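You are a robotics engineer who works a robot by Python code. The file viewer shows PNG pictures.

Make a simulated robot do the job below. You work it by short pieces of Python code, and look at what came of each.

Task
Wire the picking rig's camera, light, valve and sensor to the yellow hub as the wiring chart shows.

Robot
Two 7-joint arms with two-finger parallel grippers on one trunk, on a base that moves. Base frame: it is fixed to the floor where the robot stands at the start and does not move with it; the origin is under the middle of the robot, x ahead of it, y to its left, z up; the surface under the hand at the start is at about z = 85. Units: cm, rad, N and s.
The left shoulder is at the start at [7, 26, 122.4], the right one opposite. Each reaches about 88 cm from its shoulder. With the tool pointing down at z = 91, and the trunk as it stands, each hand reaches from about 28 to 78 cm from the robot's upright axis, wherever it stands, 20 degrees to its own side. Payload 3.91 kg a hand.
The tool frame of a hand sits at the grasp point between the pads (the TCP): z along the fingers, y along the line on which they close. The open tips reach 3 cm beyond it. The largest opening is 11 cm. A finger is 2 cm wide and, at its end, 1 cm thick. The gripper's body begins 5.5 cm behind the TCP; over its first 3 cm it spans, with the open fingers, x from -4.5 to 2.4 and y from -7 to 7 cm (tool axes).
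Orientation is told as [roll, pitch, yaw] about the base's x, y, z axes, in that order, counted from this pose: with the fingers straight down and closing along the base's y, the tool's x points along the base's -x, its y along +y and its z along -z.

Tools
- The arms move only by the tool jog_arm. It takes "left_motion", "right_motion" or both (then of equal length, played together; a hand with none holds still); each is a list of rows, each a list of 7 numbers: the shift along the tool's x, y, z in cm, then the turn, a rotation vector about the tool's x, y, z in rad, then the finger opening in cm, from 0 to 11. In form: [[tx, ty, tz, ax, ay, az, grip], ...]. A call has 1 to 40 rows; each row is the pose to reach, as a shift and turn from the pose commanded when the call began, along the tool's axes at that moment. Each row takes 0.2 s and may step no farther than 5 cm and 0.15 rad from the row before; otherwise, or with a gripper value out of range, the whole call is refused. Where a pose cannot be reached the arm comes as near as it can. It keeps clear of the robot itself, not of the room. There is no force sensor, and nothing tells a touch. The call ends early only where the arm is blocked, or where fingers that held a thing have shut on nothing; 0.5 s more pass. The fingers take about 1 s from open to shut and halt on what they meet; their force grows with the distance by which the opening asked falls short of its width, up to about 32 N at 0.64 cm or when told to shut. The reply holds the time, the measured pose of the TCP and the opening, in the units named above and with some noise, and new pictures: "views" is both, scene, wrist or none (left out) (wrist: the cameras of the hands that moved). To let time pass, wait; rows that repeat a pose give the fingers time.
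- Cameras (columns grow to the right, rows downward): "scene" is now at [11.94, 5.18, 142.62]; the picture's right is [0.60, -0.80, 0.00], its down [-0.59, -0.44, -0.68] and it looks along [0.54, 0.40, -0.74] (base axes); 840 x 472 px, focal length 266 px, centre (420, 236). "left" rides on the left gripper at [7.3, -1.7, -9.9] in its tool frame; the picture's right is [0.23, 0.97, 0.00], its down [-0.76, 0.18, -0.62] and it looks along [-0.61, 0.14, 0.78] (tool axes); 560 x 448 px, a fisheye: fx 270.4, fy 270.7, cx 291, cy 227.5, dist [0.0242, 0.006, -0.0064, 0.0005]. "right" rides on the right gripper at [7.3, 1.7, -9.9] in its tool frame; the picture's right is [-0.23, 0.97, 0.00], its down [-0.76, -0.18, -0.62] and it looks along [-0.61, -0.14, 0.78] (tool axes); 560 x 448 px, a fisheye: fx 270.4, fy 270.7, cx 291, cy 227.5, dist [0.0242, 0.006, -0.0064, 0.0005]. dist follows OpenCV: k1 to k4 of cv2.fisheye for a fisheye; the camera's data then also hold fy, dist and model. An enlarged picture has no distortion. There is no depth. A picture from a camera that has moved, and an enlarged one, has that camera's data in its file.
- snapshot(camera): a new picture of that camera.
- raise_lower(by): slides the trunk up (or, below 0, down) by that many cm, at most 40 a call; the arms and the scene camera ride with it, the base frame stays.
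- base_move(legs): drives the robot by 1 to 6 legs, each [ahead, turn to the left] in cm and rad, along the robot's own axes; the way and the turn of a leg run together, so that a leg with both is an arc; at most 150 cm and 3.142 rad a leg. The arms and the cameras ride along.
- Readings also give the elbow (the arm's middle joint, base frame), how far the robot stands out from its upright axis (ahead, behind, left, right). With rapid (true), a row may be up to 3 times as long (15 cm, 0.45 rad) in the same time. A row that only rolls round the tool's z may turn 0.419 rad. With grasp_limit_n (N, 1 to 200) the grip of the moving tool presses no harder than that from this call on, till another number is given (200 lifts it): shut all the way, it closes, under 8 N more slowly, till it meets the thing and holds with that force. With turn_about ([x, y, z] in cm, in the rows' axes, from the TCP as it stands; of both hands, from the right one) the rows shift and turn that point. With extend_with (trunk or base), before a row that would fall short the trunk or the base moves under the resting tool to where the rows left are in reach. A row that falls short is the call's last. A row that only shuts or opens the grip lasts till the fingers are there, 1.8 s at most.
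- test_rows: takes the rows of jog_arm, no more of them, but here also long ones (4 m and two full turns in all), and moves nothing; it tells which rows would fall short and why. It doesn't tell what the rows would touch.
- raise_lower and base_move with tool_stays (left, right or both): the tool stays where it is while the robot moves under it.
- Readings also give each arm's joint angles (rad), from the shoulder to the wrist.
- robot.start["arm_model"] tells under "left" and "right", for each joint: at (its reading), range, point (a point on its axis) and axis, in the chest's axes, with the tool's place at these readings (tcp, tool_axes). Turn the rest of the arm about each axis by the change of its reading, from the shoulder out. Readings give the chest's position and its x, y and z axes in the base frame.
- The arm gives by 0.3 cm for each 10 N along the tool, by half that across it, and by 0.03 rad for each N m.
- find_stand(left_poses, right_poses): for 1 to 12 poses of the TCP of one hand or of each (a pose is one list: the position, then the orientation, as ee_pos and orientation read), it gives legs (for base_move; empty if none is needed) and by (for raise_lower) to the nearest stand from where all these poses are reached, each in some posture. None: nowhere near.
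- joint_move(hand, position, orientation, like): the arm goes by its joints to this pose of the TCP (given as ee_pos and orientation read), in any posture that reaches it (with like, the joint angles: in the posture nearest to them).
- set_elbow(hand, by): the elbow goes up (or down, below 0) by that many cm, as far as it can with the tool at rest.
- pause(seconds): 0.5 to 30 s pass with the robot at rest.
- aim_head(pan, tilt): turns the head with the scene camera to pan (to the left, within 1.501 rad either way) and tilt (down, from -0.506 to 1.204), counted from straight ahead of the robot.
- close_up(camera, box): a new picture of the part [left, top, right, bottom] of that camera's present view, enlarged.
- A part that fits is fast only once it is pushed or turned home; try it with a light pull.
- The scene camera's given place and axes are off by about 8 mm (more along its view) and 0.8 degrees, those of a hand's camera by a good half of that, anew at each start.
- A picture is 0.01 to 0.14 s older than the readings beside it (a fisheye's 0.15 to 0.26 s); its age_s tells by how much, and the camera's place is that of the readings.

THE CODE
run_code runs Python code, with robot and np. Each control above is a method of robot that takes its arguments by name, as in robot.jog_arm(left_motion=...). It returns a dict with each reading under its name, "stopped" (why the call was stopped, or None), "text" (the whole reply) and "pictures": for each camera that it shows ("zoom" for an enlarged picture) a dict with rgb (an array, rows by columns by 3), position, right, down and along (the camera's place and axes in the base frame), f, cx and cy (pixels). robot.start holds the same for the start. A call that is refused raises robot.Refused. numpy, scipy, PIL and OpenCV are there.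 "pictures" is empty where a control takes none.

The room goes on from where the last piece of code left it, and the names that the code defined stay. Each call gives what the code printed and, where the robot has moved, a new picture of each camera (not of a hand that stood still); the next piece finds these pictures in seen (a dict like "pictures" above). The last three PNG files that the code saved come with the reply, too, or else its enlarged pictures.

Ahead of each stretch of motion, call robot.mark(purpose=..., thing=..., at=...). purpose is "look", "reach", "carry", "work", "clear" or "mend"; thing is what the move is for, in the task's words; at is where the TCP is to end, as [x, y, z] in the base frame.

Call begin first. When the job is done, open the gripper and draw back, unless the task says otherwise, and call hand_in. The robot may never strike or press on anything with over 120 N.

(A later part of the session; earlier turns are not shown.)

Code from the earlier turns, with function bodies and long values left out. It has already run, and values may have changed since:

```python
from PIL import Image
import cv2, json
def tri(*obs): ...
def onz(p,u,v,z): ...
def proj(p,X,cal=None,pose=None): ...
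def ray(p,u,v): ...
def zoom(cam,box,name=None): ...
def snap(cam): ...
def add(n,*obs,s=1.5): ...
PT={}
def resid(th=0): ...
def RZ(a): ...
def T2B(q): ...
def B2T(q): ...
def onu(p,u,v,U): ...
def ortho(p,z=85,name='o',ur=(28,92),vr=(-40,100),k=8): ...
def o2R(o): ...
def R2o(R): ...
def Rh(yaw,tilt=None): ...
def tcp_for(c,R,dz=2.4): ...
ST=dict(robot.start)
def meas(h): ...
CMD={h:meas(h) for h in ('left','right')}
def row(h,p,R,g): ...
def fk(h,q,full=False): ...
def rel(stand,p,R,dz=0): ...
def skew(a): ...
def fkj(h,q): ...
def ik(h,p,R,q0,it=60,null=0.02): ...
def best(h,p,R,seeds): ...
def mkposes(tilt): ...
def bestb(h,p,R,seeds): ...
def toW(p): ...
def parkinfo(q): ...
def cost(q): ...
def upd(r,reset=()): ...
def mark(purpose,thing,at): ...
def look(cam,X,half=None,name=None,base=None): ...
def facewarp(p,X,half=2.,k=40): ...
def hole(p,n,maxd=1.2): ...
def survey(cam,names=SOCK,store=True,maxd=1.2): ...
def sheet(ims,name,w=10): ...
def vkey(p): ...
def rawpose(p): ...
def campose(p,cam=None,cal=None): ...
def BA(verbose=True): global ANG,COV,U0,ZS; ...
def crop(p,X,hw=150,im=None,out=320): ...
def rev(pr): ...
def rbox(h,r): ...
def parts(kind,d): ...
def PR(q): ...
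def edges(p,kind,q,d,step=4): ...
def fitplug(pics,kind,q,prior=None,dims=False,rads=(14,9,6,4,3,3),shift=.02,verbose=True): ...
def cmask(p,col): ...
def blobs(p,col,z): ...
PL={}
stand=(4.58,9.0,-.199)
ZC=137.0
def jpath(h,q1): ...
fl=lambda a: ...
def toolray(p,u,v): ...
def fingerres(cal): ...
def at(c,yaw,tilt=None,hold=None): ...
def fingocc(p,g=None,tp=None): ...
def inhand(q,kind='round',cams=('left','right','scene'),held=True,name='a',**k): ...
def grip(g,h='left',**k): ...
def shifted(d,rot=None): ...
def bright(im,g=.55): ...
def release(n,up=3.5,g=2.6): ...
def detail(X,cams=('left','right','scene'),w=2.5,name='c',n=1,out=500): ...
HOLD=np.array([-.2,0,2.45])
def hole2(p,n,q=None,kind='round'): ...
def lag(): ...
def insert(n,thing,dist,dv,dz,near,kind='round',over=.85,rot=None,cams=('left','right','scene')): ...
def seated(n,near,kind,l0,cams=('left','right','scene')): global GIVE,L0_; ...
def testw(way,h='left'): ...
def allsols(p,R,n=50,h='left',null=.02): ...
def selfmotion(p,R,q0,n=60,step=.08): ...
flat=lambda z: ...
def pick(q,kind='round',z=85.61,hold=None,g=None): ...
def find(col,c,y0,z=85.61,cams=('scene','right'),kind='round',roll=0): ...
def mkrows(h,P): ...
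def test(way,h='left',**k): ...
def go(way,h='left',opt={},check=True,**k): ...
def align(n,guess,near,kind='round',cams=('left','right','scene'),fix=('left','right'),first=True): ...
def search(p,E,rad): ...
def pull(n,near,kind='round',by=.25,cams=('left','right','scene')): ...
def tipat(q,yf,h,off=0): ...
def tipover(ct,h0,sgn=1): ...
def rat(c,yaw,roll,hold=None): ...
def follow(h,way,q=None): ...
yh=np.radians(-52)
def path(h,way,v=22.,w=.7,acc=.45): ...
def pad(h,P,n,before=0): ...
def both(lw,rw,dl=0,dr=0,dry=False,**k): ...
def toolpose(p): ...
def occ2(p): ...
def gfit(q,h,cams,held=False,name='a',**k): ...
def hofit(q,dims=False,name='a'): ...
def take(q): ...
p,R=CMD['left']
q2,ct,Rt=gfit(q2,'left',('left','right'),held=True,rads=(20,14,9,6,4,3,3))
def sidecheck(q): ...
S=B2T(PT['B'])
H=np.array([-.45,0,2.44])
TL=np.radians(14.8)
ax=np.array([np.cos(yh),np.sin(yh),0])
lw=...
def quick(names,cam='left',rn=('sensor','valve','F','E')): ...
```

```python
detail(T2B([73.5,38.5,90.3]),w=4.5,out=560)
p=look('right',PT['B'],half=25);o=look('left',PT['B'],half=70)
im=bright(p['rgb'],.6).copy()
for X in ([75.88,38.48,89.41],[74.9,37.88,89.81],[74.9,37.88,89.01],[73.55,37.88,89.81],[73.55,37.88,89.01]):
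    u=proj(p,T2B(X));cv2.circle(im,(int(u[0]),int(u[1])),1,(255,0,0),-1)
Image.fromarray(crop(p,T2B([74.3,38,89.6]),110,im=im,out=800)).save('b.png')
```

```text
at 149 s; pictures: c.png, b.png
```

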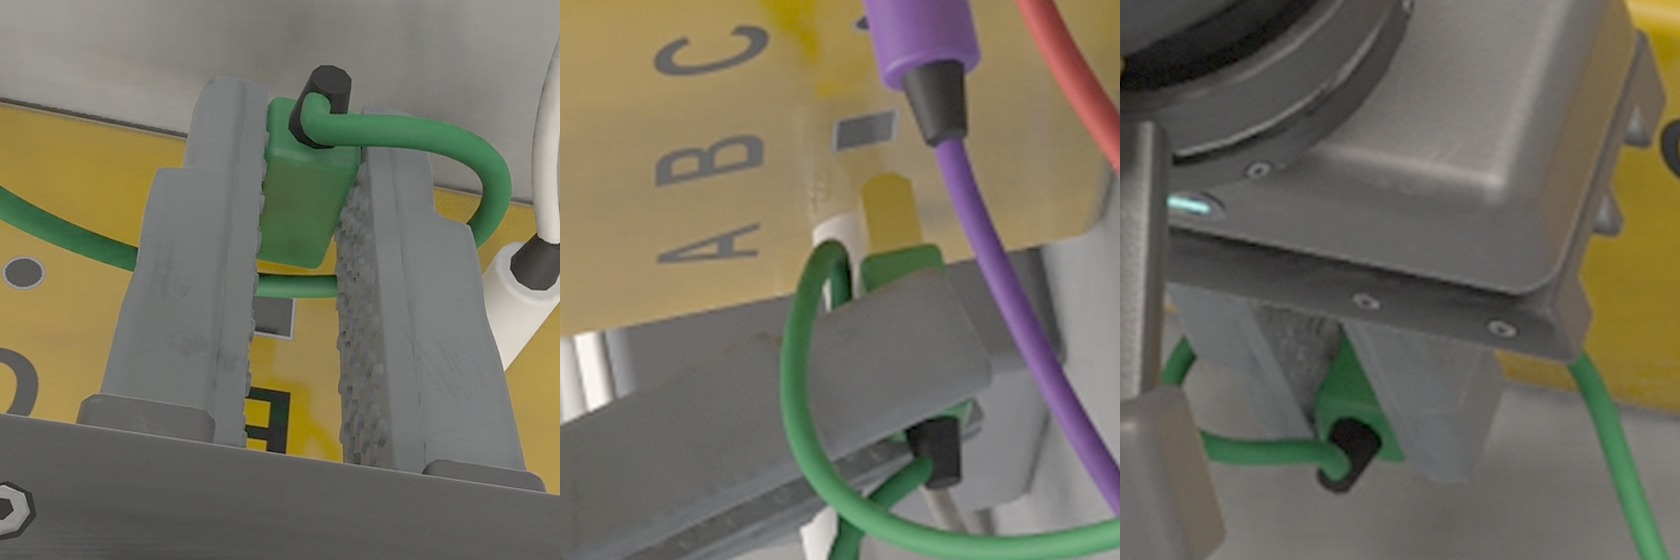

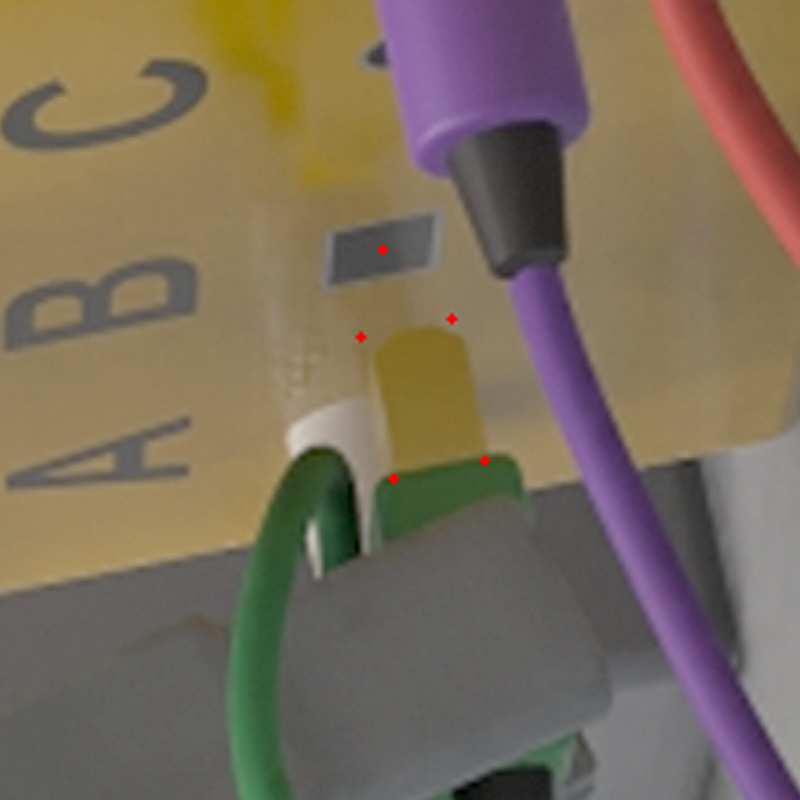

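```python
HOLD_=HOLD;HOLD=H
q_=insert('B','green lead into hub B',3.68,.03,.04,['C','E','camera'],'rect',rot=[-.005,-.008,-.002],cams=('left','right'))
```

```text
t 150.2 rows 6 at [72.95 38.51 91.79] err [-0.21  0.09  0.01] [ 0. 11. -5.] grip 1.37 q [1.281, 1.096, -1.873, 1.48, -0.81, -0.251, 2.304]
give [-0.188  0.126  0.072]
t 151.4 rows 5 at [73.57 38.39 91.74] err [-0.85 -0.03 -0.04] [ 2. 23. -5.] grip 1.37 q [1.281, 1.075, -1.869, 1.433, -0.822, -0.222, 2.286]
give [-0.816  0.011  0.131]
rms 0.50 max 3.2 ang 10.91 U0 75.875 ZS 89.417 [-9.324  5.705 20.464 24.966 29.471 33.976 38.483 42.986 57.751 72.782]
plug [74.504 38.523 89.46 ] [-0.5  1.6 -0.1] sd [0.067 0.018 0.082] [0.4 1.  0.6] shift cm [[0.0, 0.0], [0.01, -0.01]] 
in tool [-0.39   0.006  2.411] tilt 15.36 yaw 0.0 tool by cam - cmd [-0.871  0.095 -0.068] [ 5.1 25.5 -6.3]
to socket [ 1.373 -0.04  -0.042] give [-0.823  0.021  0.114]
at 151 s; pictures: scene, left, a.png, c.png
```

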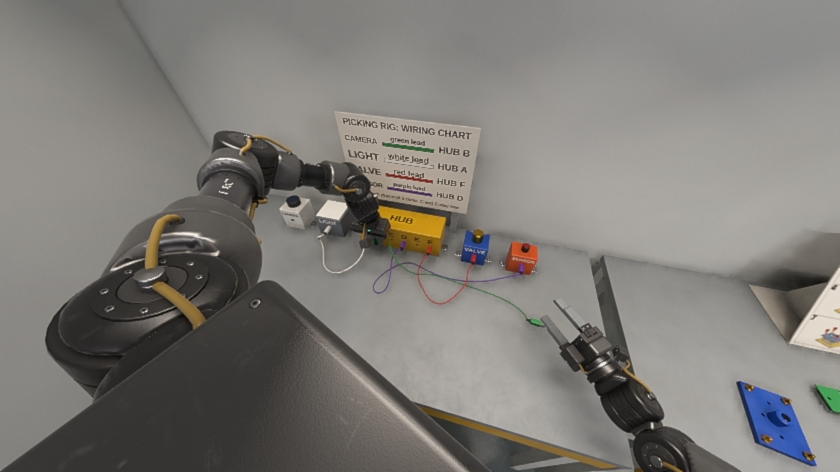

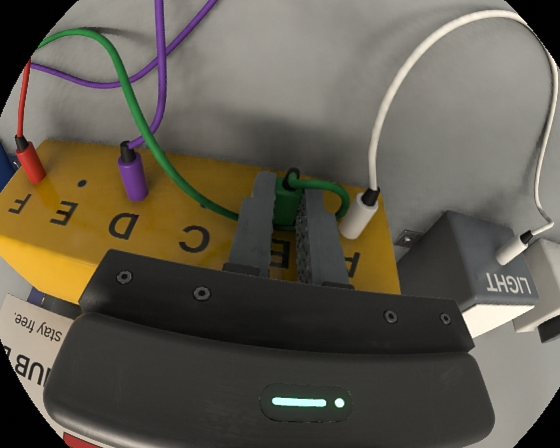

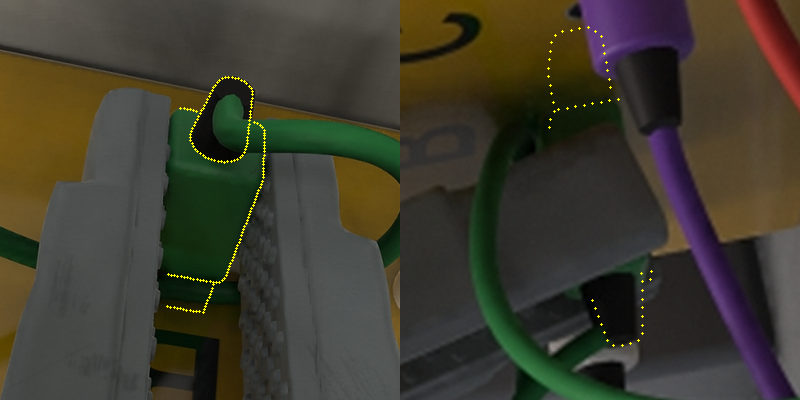

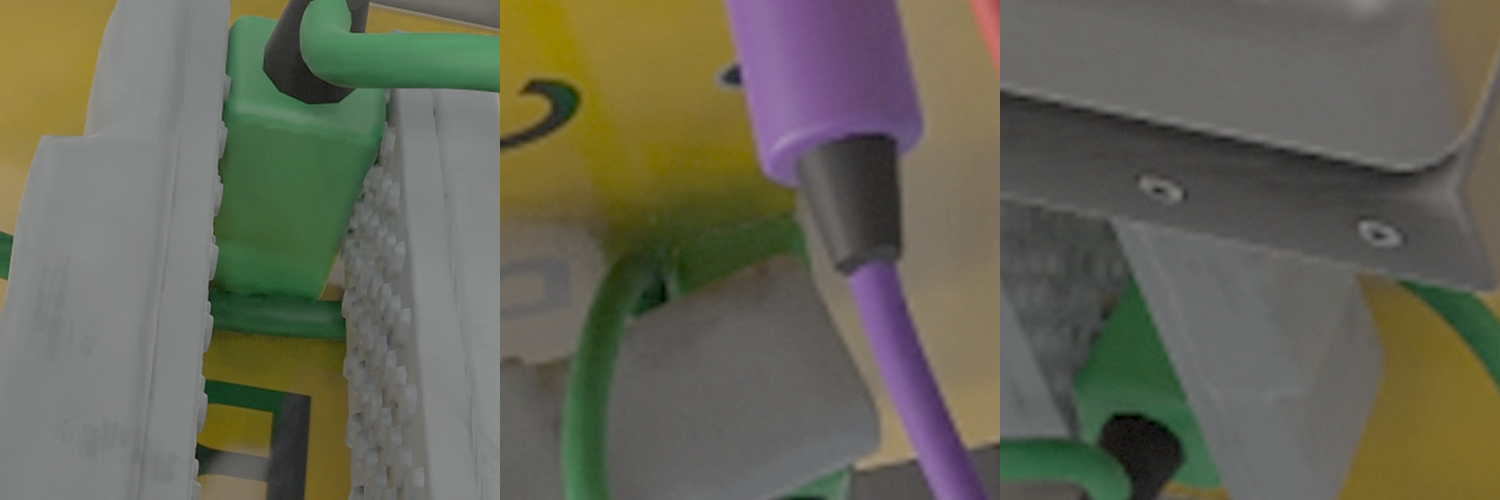

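```python
q_=pull('B',['C','E','camera'],'rect',cams=('left','right'))
q=PL['gr',1].copy();q[5]=np.pi/2
pics=[look('scene',T2B(q[:3])),look('right',T2B(q[:3]),half=45)]
q1,d,im=fitplug(pics,'rect',q,prior=flat(85.66),shift=.08);sheet(im,'b')
```

```text
t 152.9 rows 4 at [73.53 38.42 91.7 ] err [ 0.18 -0.02 -0.15] [ 2.  4. -1.] grip 1.37 q [1.306, 1.091, -1.908, 1.478, -0.794, -0.25, 2.313]
rms 0.50 max 3.3 ang 10.9 U0 75.874 ZS 89.416 [-9.324  5.705 20.463 24.965 29.47  33.975 38.481 42.984 57.748 72.779]
plug [74.49  38.541 89.396] [-0.2  0.4 -0.2] sd [0.068 0.018 0.079] [0.4 1.  0.6] shift cm [[0.0, 0.0], [0.03, -0.01]] 
in tool [-0.406  0.007  2.439] tilt 15.29 yaw 0.01 tool by cam - cmd [ 0.123  0.102 -0.196] [ 2.6  6.5 -1.6]
to socket [ 1.386 -0.06   0.021] give [ 0.188  0.034 -0.005]
plug [ 59.259 -14.262  85.697] [-96.6  -0.1  88.3] sd [0.06  0.046 0.047] [0.4 0.5 0.9] shift cm [[0.01, 0.01], [-0.06, 0.0]]
at 153 s; pictures: scene, right, a.png, c.png, b.png
```

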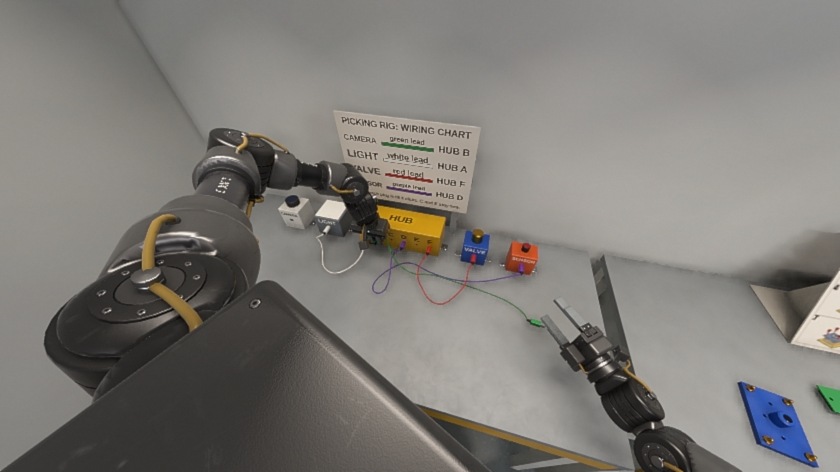

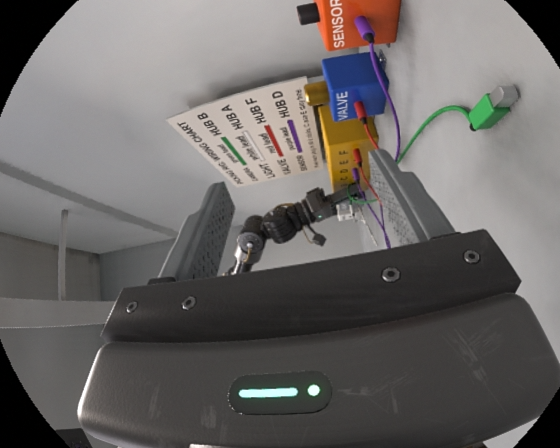

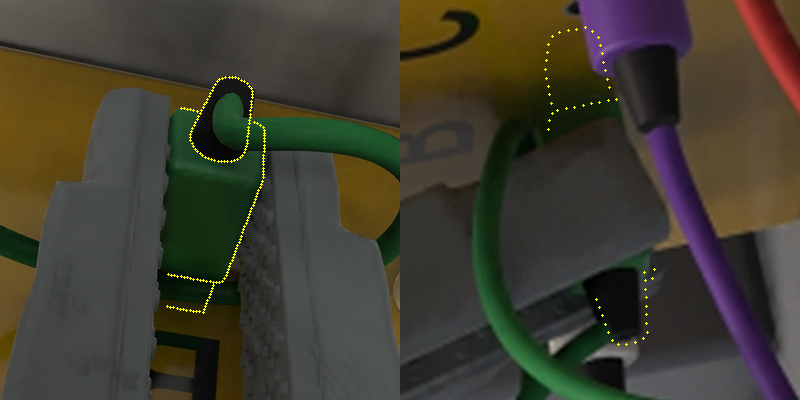

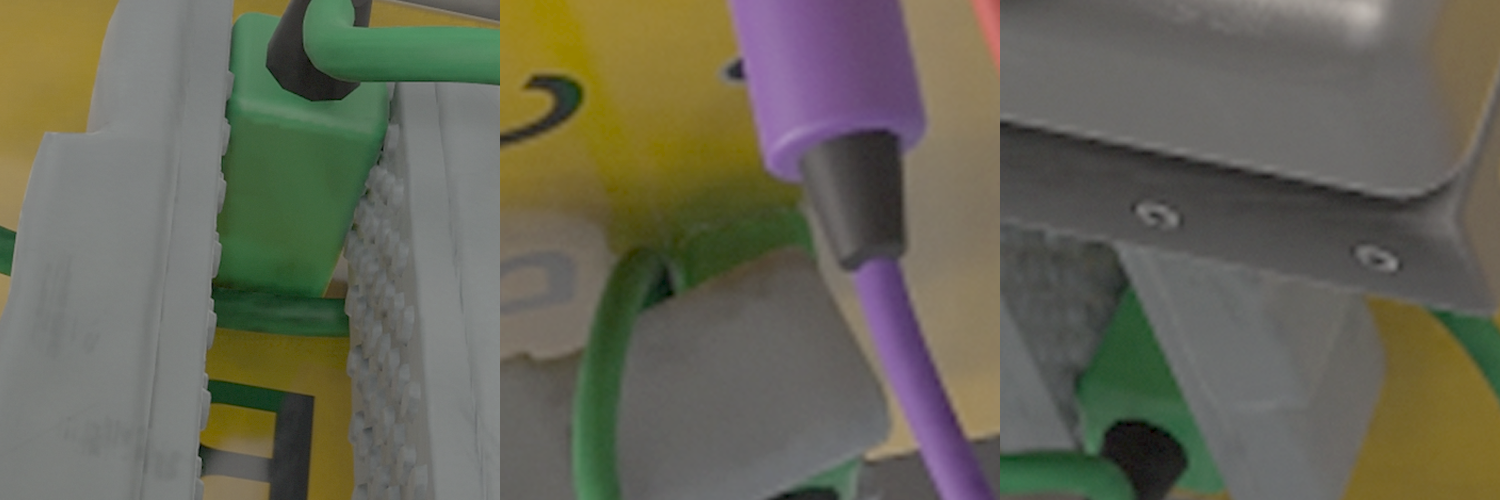

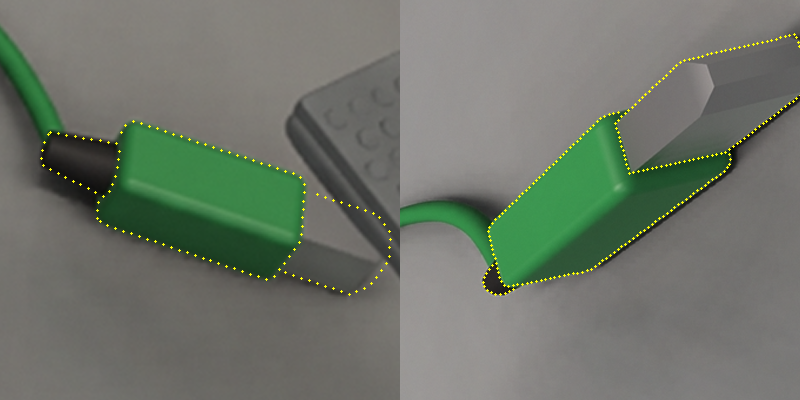

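```python
w=release('green plug in hub B',up=7,g=2.2)
go([(*w[:3],9)])
detail(T2B([72.5,38.5,91]),w=7,out=560)
for tl in (15,20,25,30):
    print(tl,ik('left',*rel(stand,*at(B2T(PT['camera'])+[-.5,0,0],0,np.radians(tl),H),ZC),[1.0,1.2,-1.9,.6,-.6,.5,1.8],it=40,null=.005))
```

```text
t 153.9 rows 2 at [73.33 38.46 91.82] err [-0.14  0.02 -0.03] [ 3.  0. -1.] grip 2.16 q [1.307, 1.094, -1.906, 1.485, -0.794, -0.258, 2.314]
t 155.7 rows 7 at [71.45 38.41 98.56] err [-0.18 -0.07 -0.04] [ 3.  0. -1.] grip 2.16 q [1.428, 1.196, -1.841, 1.684, -0.993, -0.297, 2.396]
15 (array([ 0.988,  1.106, -2.376,  0.352, -0.047,  0.792,  2.243]), np.float64(0.016259156456272135), np.float64(0.189504806849512))
20 (array([ 0.925,  1.145, -1.984,  0.387, -0.305,  0.672,  1.886]), np.float64(3.796955530286396e-15), np.float64(0.352562295404723))
25 (array([ 0.822,  1.232, -1.704,  0.542, -0.337,  0.512,  1.755]), np.float64(5.296072860260849e-16), np.float64(0.507352869476644))
30 (array([ 0.699,  1.289, -1.585,  0.665, -0.211,  0.422,  1.791]), np.float64(8.539660890638339e-16), np.float64(0.6300714130294662))
at 156 s; pictures: scene, left, c.png
```

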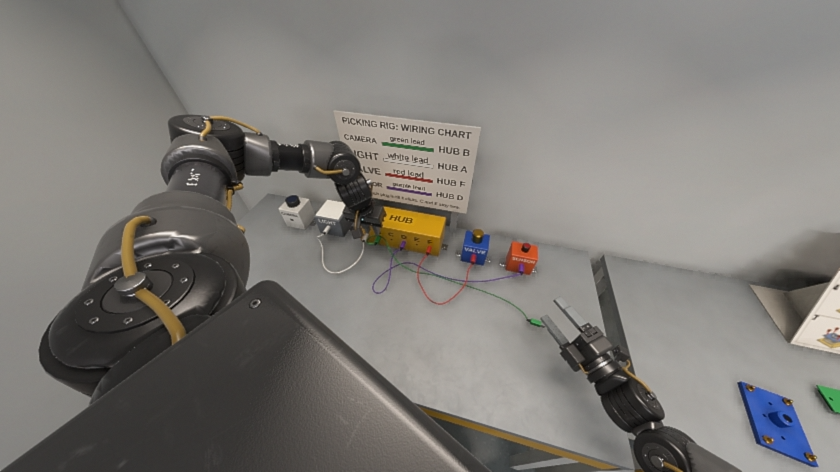

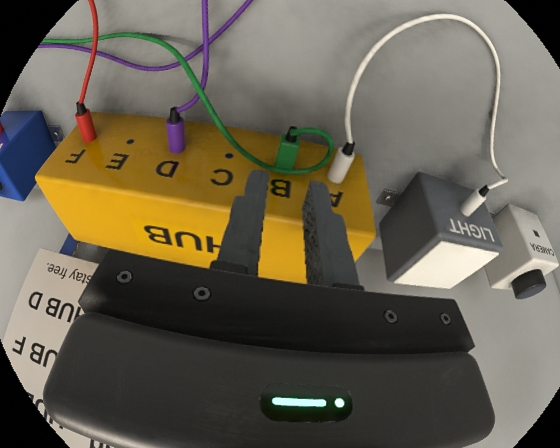

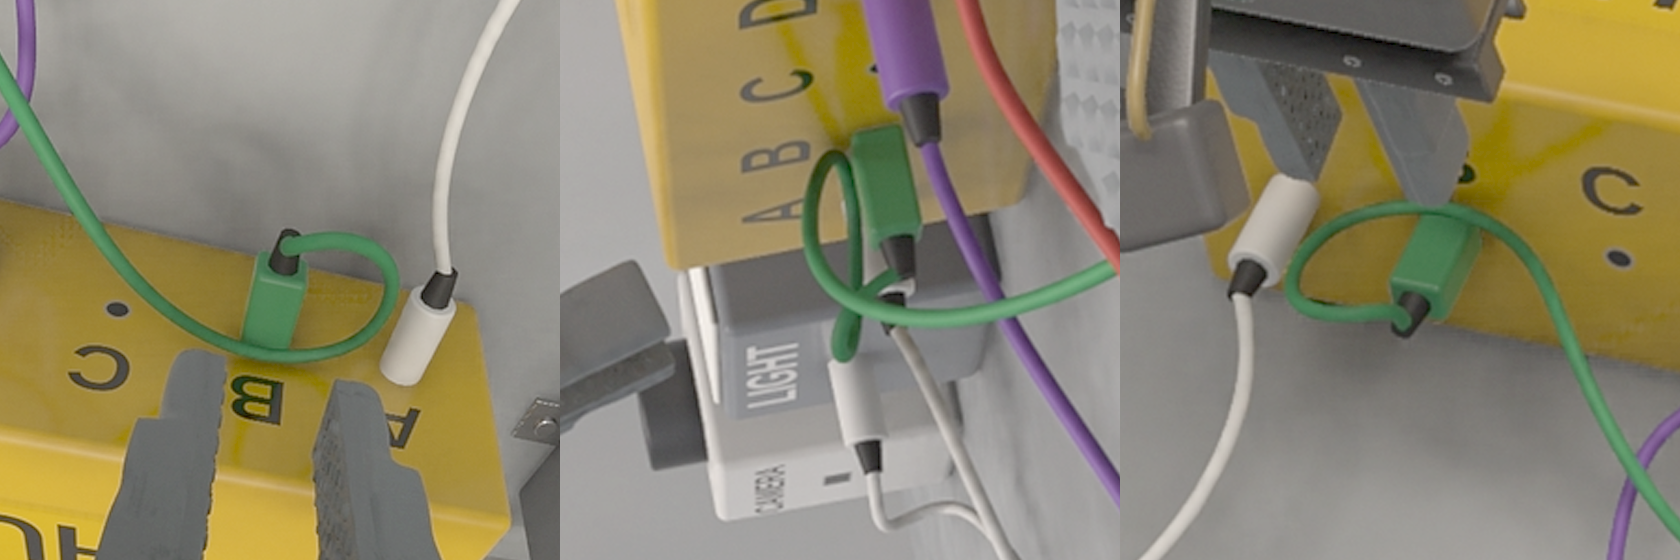

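```python
G1=np.array([59.27,-14.27,85.66]);y=np.radians(-96.6);T25=np.radians(25);HG=np.array([-.45,0,2.35]);HR=np.array([-2.62,0,2.4])
HO=np.array([56.,-7,97]);SC=B2T(PT['camera'])
for yd in (-170,-190,-210):
    yh=np.radians(yd);print(yd)
    follow('right',[rat(G1+[0,0,4],y,0),rat(G1,y,0),rat(G1+[0,0,3],y,0),rat(HO,yh,-np.pi/2)])
    follow('left',[at([60,14,102],yh*.6,T25,HG),at(HO+[0,0,4],yh,T25,HG),at(HO,yh,T25,HG),at([52,15,96],yh*.7,T25,HG),at([54,55,95],yh*.3,T25,HG),at(SC+[-3,0,0],0,T25,HG)])
    rw=[(*rat(G1+[0,-1,7],y,0),2.4),(*rat(G1,y,0),2.4),(*rat(G1+[0,0,3],y,0),2.4),(*rat(HO,yh,-np.pi/2),2.4)]
    LW=at([58,12,102],yh*.7,T25,HG)
    lw=[(*LW,3),(LW[0]+[0,0,.1],LW[1],3,.025),(*at(HO+[0,0,4],yh,T25,HG),3),(*at(HO,yh,T25,HG),3),(*at(HO+[3,0,0],yh,T25,HG),3),(*at([52,15,96],yh*.7,T25,HG),3),(*at([54,55,95],yh*.3,T25,HG),3),(*at(SC+[-6,0,0],0,T25,HG),3),(*at(SC+[-.5,0,0],0,T25,HG),3)]
    print(both(lw,rw,dry=True))
```

```text
-170
[ 1.3  -0.12 -1.8   0.76 -1.24 -0.04  0.63] err 0.000 min margin 0.23 [array([ 39., -26., 126.]), array([ 59., -17., 119.]), array([ 59., -17., 111.])]
[ 1.25 -0.18 -1.94  0.61 -1.13  0.06  0.59] err 0.000 min margin 0.22 [array([ 38., -23., 124.]), array([ 59., -16., 115.]), array([ 59., -17., 107.])]
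[ 1.32 -0.13 -1.93  0.76 -1.17  0.05  0.68] err 0.000 min margin 0.22 [array([ 39., -25., 127.]), array([ 59., -17., 118.]), array([ 59., -17., 110.])]
[ 1.02  0.03 -1.9   0.49 -0.17  1.58  2.33] err 0.000 min margin 0.00 [array([ 33., -29., 116.]), array([ 52., -29., 103.]), array([ 57., -29.,  97.])]
[ 1.51  0.98 -1.82  1.96 -0.91  0.04  1.13] err 0.000 min margin 0.48 [array([ 56.,  48., 135.]), array([ 62.,  26., 128.]), array([ 62.,  23., 121.])]
[ 1.61  0.1  -2.06  1.21 -1.05  0.63  0.17] err 0.000 min margin 0.42 [array([ 58.,  16., 137.]), array([ 64.,  -5., 128.]), array([ 65.,  -5., 120.])]
[ 1.54  0.07 -2.11  1.14 -1.    0.62  0.15] err 0.000 min margin 0.42 [array([ 58.,  15., 134.]), array([ 64.,  -5., 124.]), array([ 65.,  -5., 116.])]
[ 1.39  0.95 -1.91  2.05 -0.83 -0.04  0.87] err 0.000 min margin 0.46 [array([ 55.,  47., 132.]), array([ 58.,  26., 122.]), array([ 57.,  23., 115.])]
[ 1.2   1.84 -2.02  1.81 -0.39  0.17  1.  ] err 0.000 min margin 0.39 [array([ 30.,  67., 138.]), array([ 46.,  64., 121.]), array([ 48.,  62., 114.])]
[ 0.99  1.33 -2.11  0.77 -0.08  0.43  2.01] err 0.000 min margin 0.42 [array([ 45.,  59., 129.]), array([ 59.,  70., 114.]), array([ 63.,  73., 109.])]
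(69, 'every row is in reach')
-190
[ 1.3  -0.12 -1.8   0.76 -1.24 -0.04  0.63] err 0.000 min margin 0.23 [array([ 39., -26., 126.]), array([ 59., -17., 119.]), array([ 59., -17., 111.])]
[ 1.25 -0.18 -1.94  0.61 -1.13  0.06  0.59] err 0.000 min margin 0.22 [array([ 38., -23., 124.]), array([ 59., -16., 115.]), array([ 59., -17., 107.])]
[ 1.32 -0.13 -1.93  0.76 -1.17  0.05  0.68] err 0.000 min margin 0.22 [array([ 39., -25., 127.]), array([ 59., -17., 118.]), array([ 59., -17., 110.])]
[ 0.93 -0.02 -1.08  0.23 -1.47  0.96  1.1 ] err 0.059 min margin 0.00 [array([ 33., -27., 116.]), array([ 52., -33., 103.]), array([ 50., -28.,  97.])]
[ 1.53  0.93 -1.85  1.89 -0.94  0.15  0.92] err 0.000 min margin 0.48 [array([ 56.,  46., 135.]), array([ 64.,  25., 128.]), array([ 64.,  23., 121.])]
[ 1.64 -0.07 -2.24  1.06 -1.09  0.81 -0.2 ] err 0.000 min margin 0.33 [array([ 55.,  10., 138.]), array([ 62.,  -9., 127.]), array([ 65.,  -9., 120.])]
[ 1.56 -0.1  -2.27  0.97 -1.06  0.8  -0.23] err 0.000 min margin 0.29 [array([ 55.,  10., 135.]), array([ 63.,  -9., 123.]), array([ 65.,  -9., 116.])]
[ 1.41  0.9  -1.91  1.97 -0.9   0.07  0.65] err 0.000 min margin 0.29 [array([ 57.,  45., 132.]), array([ 60.,  24., 122.]), array([ 58.,  22., 115.])]
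[ 1.23  1.83 -2.02  1.77 -0.45  0.23  0.89] err 0.000 min margin 0.45 [array([ 30.,  67., 138.]), array([ 47.,  64., 121.]), array([ 49.,  63., 114.])]
[ 1.    1.32 -2.13  0.77 -0.07  0.43  2.02] err 0.000 min margin 0.39 [array([ 45.,  59., 129.]), array([ 59.,  70., 114.]), array([ 63.,  73., 109.])]
(73, 'every row is in reach')
-210
[ 1.3  -0.12 -1.8   0.76 -1.24 -0.04  0.63] err 0.000 min margin 0.23 [array([ 39., -26., 126.]), array([ 59., -17., 119.]), array([ 59., -17., 111.])]
[ 1.25 -0.18 -1.94  0.61 -1.13  0.06  0.59] err 0.000 min margin 0.22 [array([ 38., -23., 124.]), array([ 59., -16., 115.]), array([ 59., -17., 107.])]
[ 1.32 -0.13 -1.93  0.76 -1.17  0.05  0.68] err 0.000 min margin 0.22 [array([ 39., -25., 127.]), array([ 59., -17., 118.]), array([ 59., -17., 110.])]
[ 0.41  0.24 -0.65  1.3  -0.85  0.37  1.81] err 0.000 min margin 0.25 [array([ 16., -32., 104.]), array([ 39., -30., 100.]), array([ 43., -24.,  97.])]
[ 1.56  0.88 -1.88  1.81 -0.99  0.26  0.7 ] err 0.000 min margin 0.48 [array([ 57.,  45., 136.]), array([ 66.,  24., 129.]), array([ 66.,  22., 121.])]
[ 1.66 -0.23 -2.41  0.94 -1.13  0.93 -0.56] err 0.000 min margin 0.16 [array([ 52.,   6., 138.]), array([ 60., -13., 127.]), array([ 64., -12., 120.])]
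[ 1.53 -0.27 -2.41  0.76 -1.21  0.91 -0.68] err 0.000 min margin 0.14 [array([ 51.,   5., 133.]), array([ 60., -14., 122.]), array([ 64., -12., 116.])]
[ 1.41  0.83 -1.89  1.9  -1.01  0.16  0.43] err 0.000 min margin 0.14 [array([ 58.,  43., 132.]), array([ 61.,  22., 123.]), array([ 60.,  20., 115.])]
[ 1.22  1.81 -2.    1.73 -0.49  0.28  0.79] err 0.000 min margin 0.46 [array([ 31.,  66., 138.]), array([ 48.,  64., 122.]), array([ 50.,  63., 114.])]
[ 1.    1.32 -2.12  0.77 -0.08  0.43  2.01] err 0.000 min margin 0.39 [array([ 45.,  59., 129.]), array([ 59.,  70., 114.]), array([ 63.,  73., 109.])]
(78, 'every row is in reach')
at 156 s; pictures: scene
```

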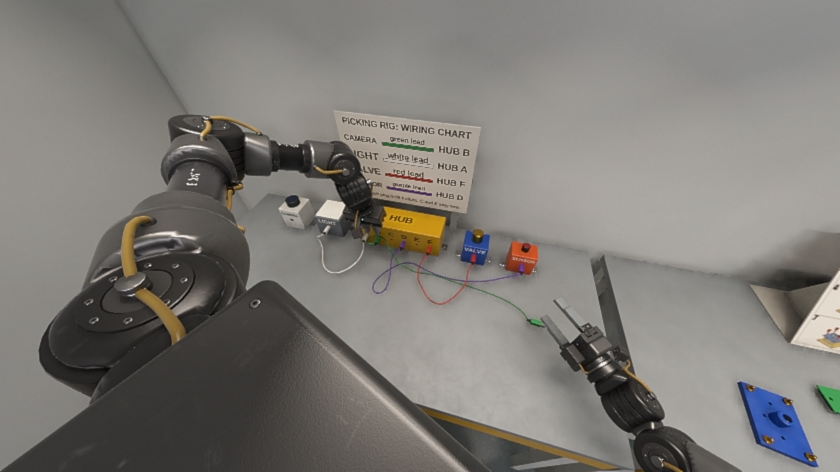

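```python
HO=np.array([52.,-6,97]);yh=np.radians(-170);LW=at([57,12,102],yh*.75,T25,HG)
rw=[(*rat(G1+[0,-1,7],y,0),2.4),(*rat(G1+[0,0,2.3],y,0),2.4,10)]
mark('reach','green lead, second plug, by its nose',rat(G1,y,0)[0])
both([(*LW,3.2)],rw)
q2,ct,Rt=gfit(np.r_[G1,y,0,np.pi/2],'right',('right','left','scene'))
```

```text
left t 159.9 rows 19 at [ 57.91  13.08 104.12] err [ 0.06 -0.03  0.18] [5. 1. 0.] grip 3.11 q [1.571, 0.841, -1.892, 1.899, -0.962, 0.211, 0.794]
right t 159.9 rows 19 at [ 59.04 -16.79  90.41] err [0.07 0.08 0.05] [ 2. -2.  0.] grip 2.43 q [1.299, -0.136, -1.892, 0.731, -1.18, 0.021, 0.641]
plug [ 59.267 -14.207  85.698] [-96.6  -0.3  90.5] sd [0.01  0.035 0.047] [0.2 0.4 0.4] shift cm [[-0.0, 0.0], [-0.06, -0.1], [0.07, 0.04]] 
left in tool [-11.384  17.788  25.357] axis [-0.781  0.514  0.355] side [-0.42  -0.012 -0.908] cam-cmd [ 0.121  0.153 -0.003]
right in tool [-2.611  0.106  4.857] axis [ 1.     0.004 -0.007] side [-0.007  0.004 -1.   ] cam-cmd [0.091 0.058 0.193]
at 160 s; pictures: scene, right, left, a.png
```

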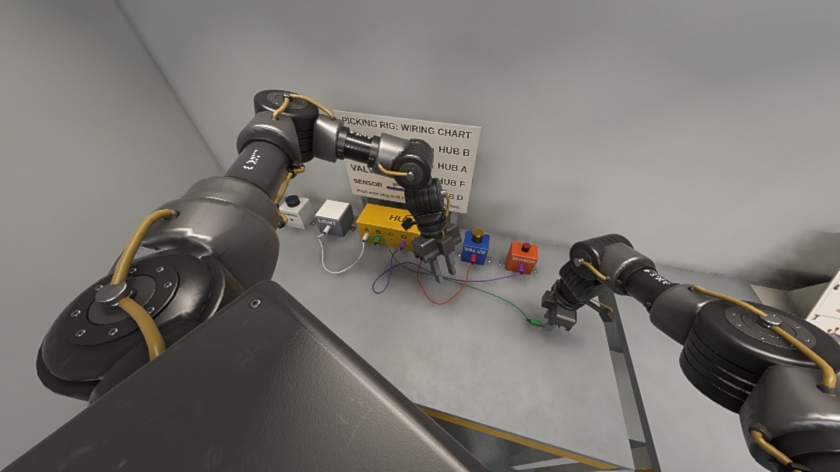

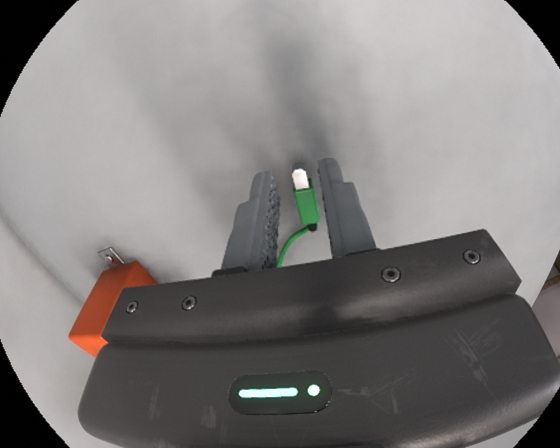

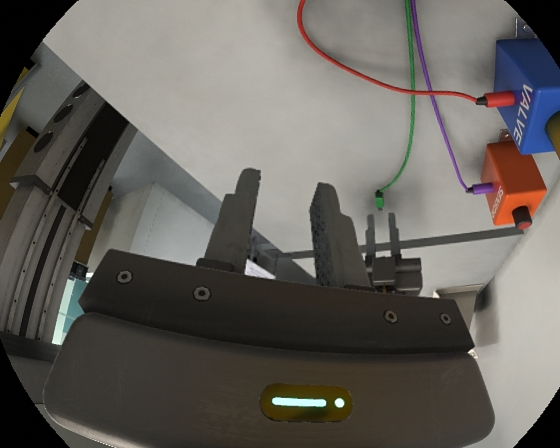

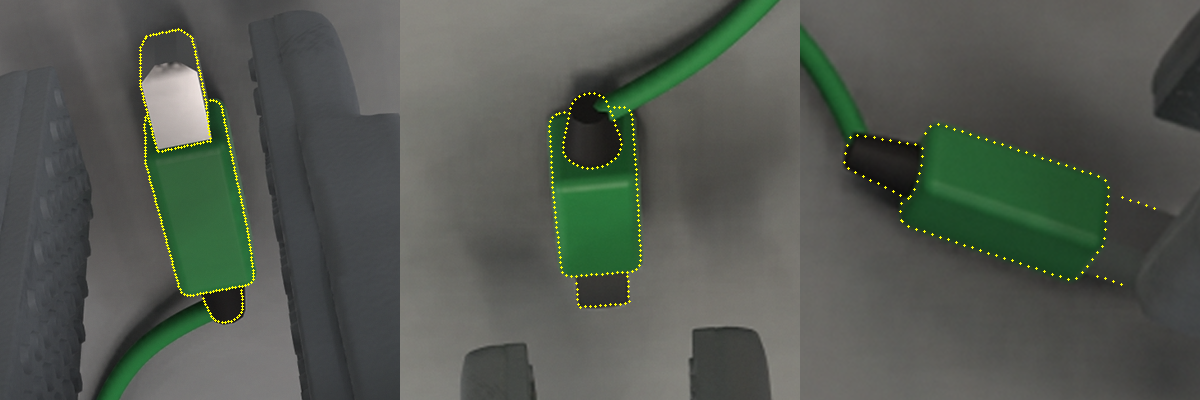

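```python
p,R=CMD['right']
go([(p+[0,0,-2.33]+R[:,1]*.04,R,2.4,5)],h='right',acc=.3)
r=grip(0,'right');assert .55<r['right_gripper_width']<.8
rw=[(CMD['right'][0]+T2B([-.5,.3,3]),CMD['right'][1],0,12),(*rat([54,-10,92.5],y*.65+yh*.35,-.5),0),(*rat(HO,yh,-np.pi/2),0)]
lw=[(*at(HO+[1.5,.3,4],yh,T25,HG),3.2,16)]
mark('carry','green lead, second plug, turned flat for the hand-over',rat(HO,yh,-np.pi/2)[0])
both(lw,rw,dl=len(path('right',rw))-3)
q2,d=hofit(np.r_[HO,yh,0,0])
```

```text
t 161.2 rows 4 at [ 58.9  -16.87  88.06] err [-0.03  0.    0.03] [ 2. -2.  0.] grip 2.43 q [1.251, -0.173, -1.929, 0.632, -1.14, 0.045, 0.595]
t 161.7 grip 0.69 [-0.013  0.018  0.02 ]
left t 167.0 rows 24 at [ 54.91  -5.42 102.95] err [0.03 0.03 0.01] [ 4.  4. -0.] grip 3.11 q [1.607, 0.155, -2.023, 1.367, -1.033, 0.553, 0.258]
right t 167.0 rows 24 at [49.82 -8.76 97.  ] err [-0.01  0.06  0.  ] [-0.  3.  1.] grip 0.67 q [1.056, -0.012, -1.866, 0.476, -1.056, 1.564, 1.503]
plug [52.186 -6.144 97.019] [-169.9   -0.1    0.1] sd [0.022 0.009 0.018] [0.2 0.3 0.4] shift cm [[0.0, -0.0], [0.02, 0.18]] 
left [-0.02   0.233  6.401] [-0.907  0.001  0.422] right [-2.747 -0.018  2.191]
at 167 s; pictures: scene, right, left, a.png
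```

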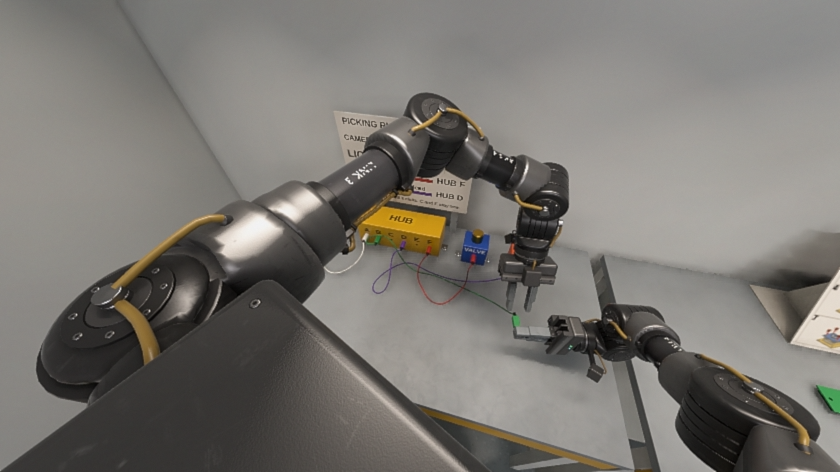

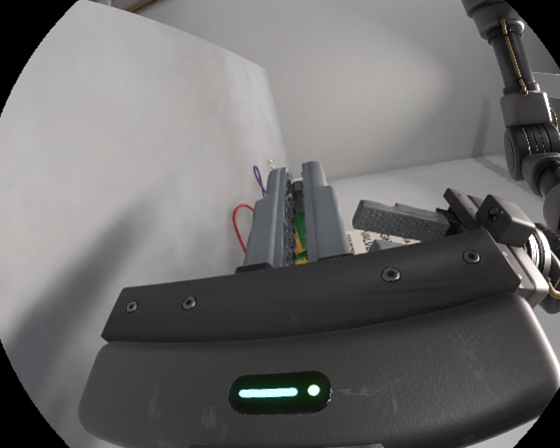

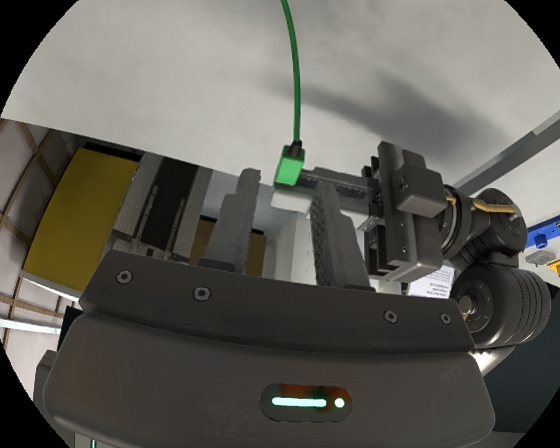

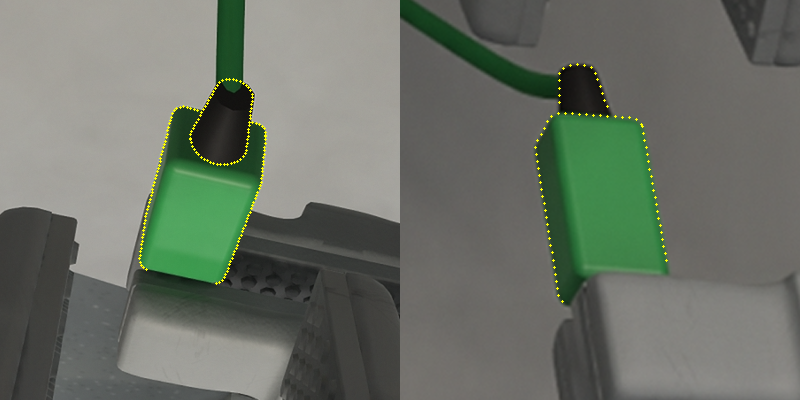

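```python
HG=np.array([-.45,0,2.3])
take(q2)
q2,d=hofit(q2,name='b');t,R=toolpose(snap('left'));ct=R.T@(PR(q2)[0]-t)
assert abs(ct[1])<.2 and np.linalg.norm(ct-HG)<.6
r=grip(0);assert 1.25<r['left_gripper_width']<1.5
mark('clear','right hand from the green plug',CMD['right'][0])
grip(3.5,'right')
q2,ct,Rt=gfit(q2,'left',('left','right','scene'),held=True,rads=(20,14,9,6,4,3,3),name='c');sidecheck(q2)
```

```text
t 168.6 rows 5 at [53.65 -5.99 98.92] err [ 0.05 -0.07 -0.12] [4. 4. 2.] grip 2.49 q [1.532, 0.129, -2.037, 1.333, -1.0, 0.497, 0.251]
plug [52.368 -6.06  96.98 ] [-169.7   -0.1   -0. ] sd [0.026 0.009 0.015] [0.2 0.2 0.4] shift cm [[0.0, -0.0], [0.09, 0.34]] 
left [-0.424 -0.101  2.185] [-0.906  0.003  0.424] right [-2.948 -0.052  2.238]
t 169.2 grip 1.4 [ 0.061 -0.059 -0.171]
t 170.0 grip 3.46 [ 0.007  0.01  -0.03 ]
plug [52.171 -6.21  96.828] [-170.    -0.4   -0.6] sd [0.051 0.02  0.031] [0.3 0.3 0.6] shift cm [[0.0, -0.0], [0.38, -0.23], [0.07, 0.09]] 
left in tool [-0.597 -0.015  2.381] axis [-0.908 -0.002  0.418] side [0.001 1.    0.006] cam-cmd [ 0.107 -0.041 -0.312]
right in tool [-2.623 -0.263  2.184] axis [1.    0.006 0.002] side [ 0.002 -0.013 -1.   ] cam-cmd [0.133 0.    0.101]
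[[190.408 334.765]
 [225.618 199.737]
 [187.351 427.726]
 [225.027 289.661]]
[[209.334 143.978]
 [287.11  129.609]
 [207.033 215.086]
 [289.806 200.399]
 [181.822  46.261]
 [263.095  30.38 ]
 [177.557 114.411]
 [264.301  98.067]] 97.77382062435973
at 170 s; pictures: scene, right, left, b.png, c.png, a.png
```

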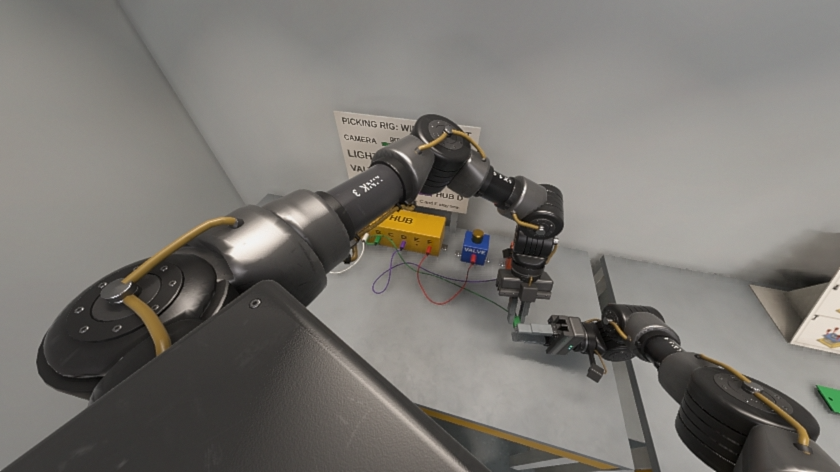

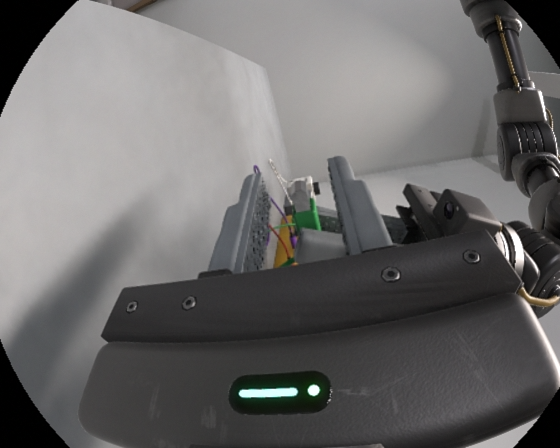

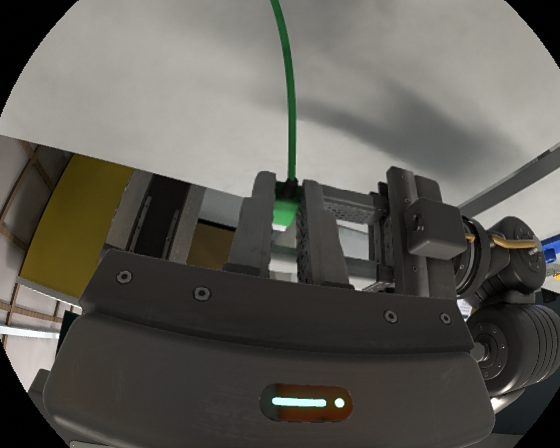

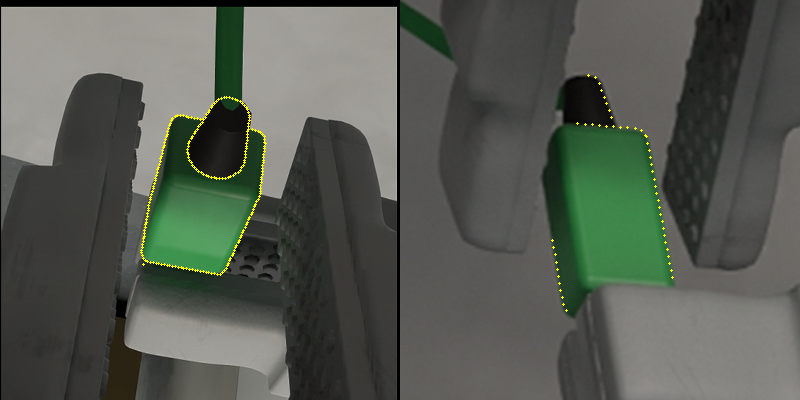

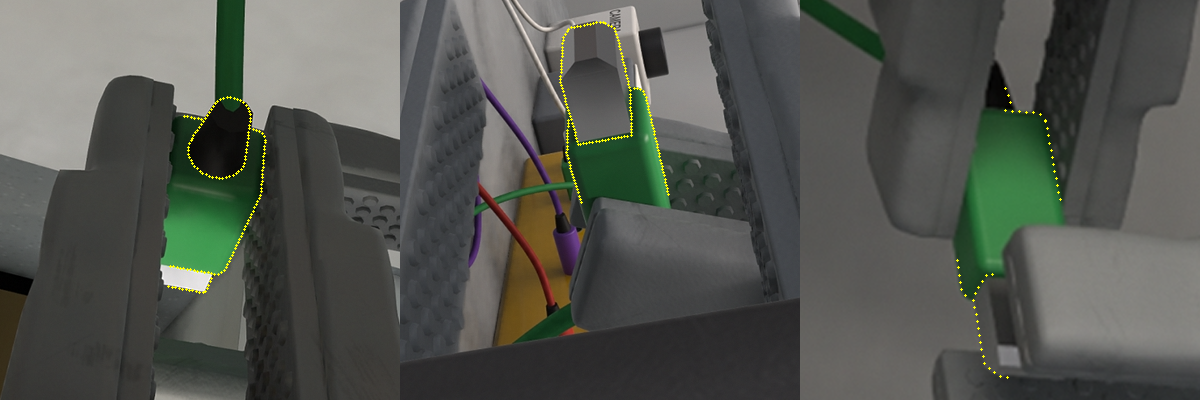

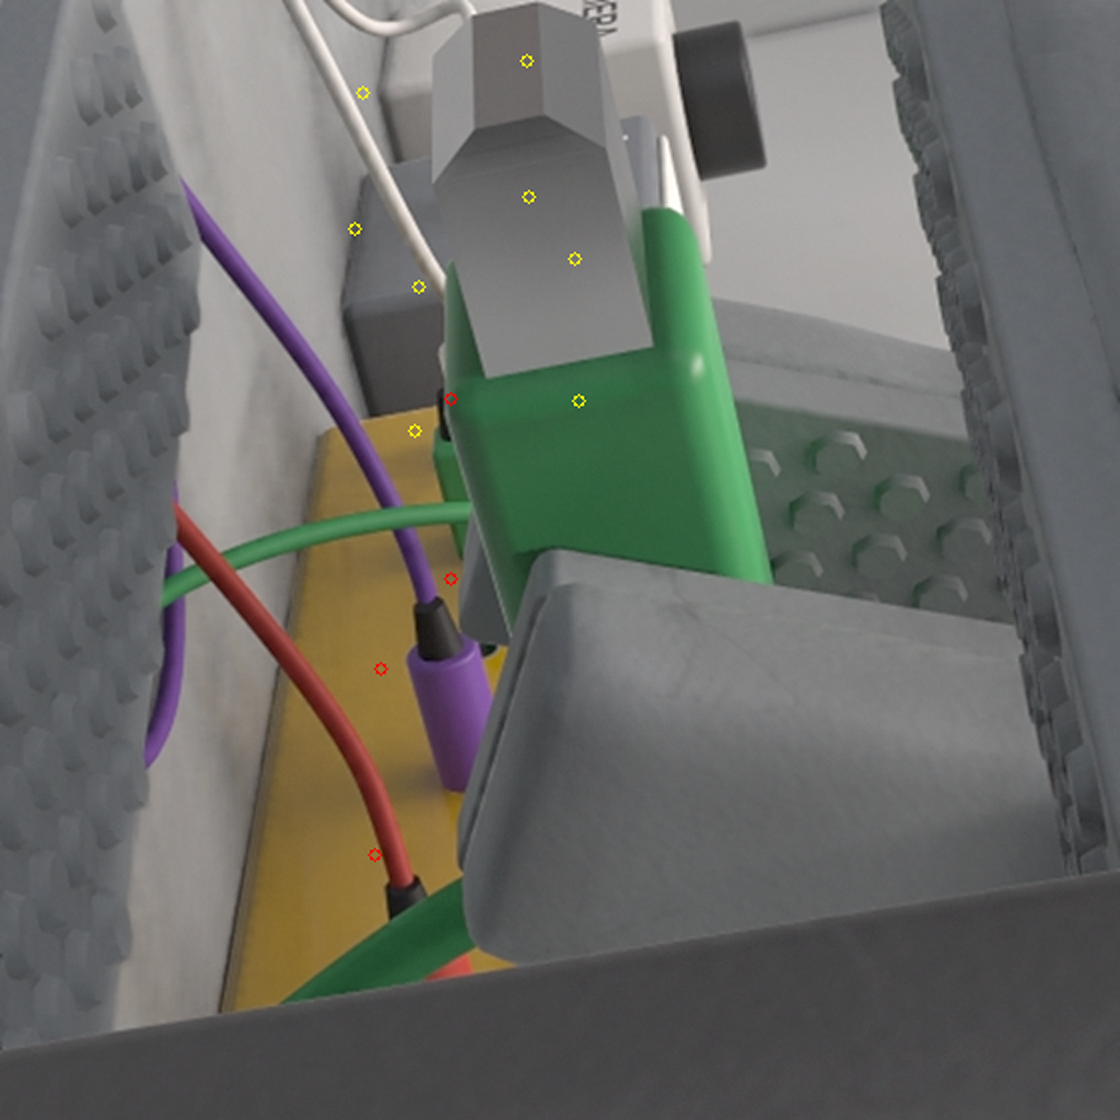

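```python
S=B2T(PT['camera']);H=np.array([-.63,0,2.43]);HOLD=H;TL=np.radians(25);ax=np.array([np.cos(yh),np.sin(yh),0])
mark('carry','green lead to the camera',at(S+[-3.55,0,0],0,TL,H)[0])
go([(*shifted(-2.5*ax),0,12),(*at([48,12,91.5],yh*.8,TL,H),0),(*at([46,38,91.5],yh*.55,TL,H),0),(*at([51,58,93],yh*.33,TL,H),0)],v=18)
look('scene',T2B([60,35,87]),half=130,name='a');look('right',T2B([62,35,88]),half=55,name='b');
```

```text
t 175.2 rows 23 at [50.13 59.4  94.96] err [0.02 0.07 0.02] [ 2. -1.  2.] grip 1.4 q [1.185, 1.845, -2.14, 1.71, -0.302, 0.284, 0.852]
at 175 s; pictures: scene, left, a.png, b.png
```

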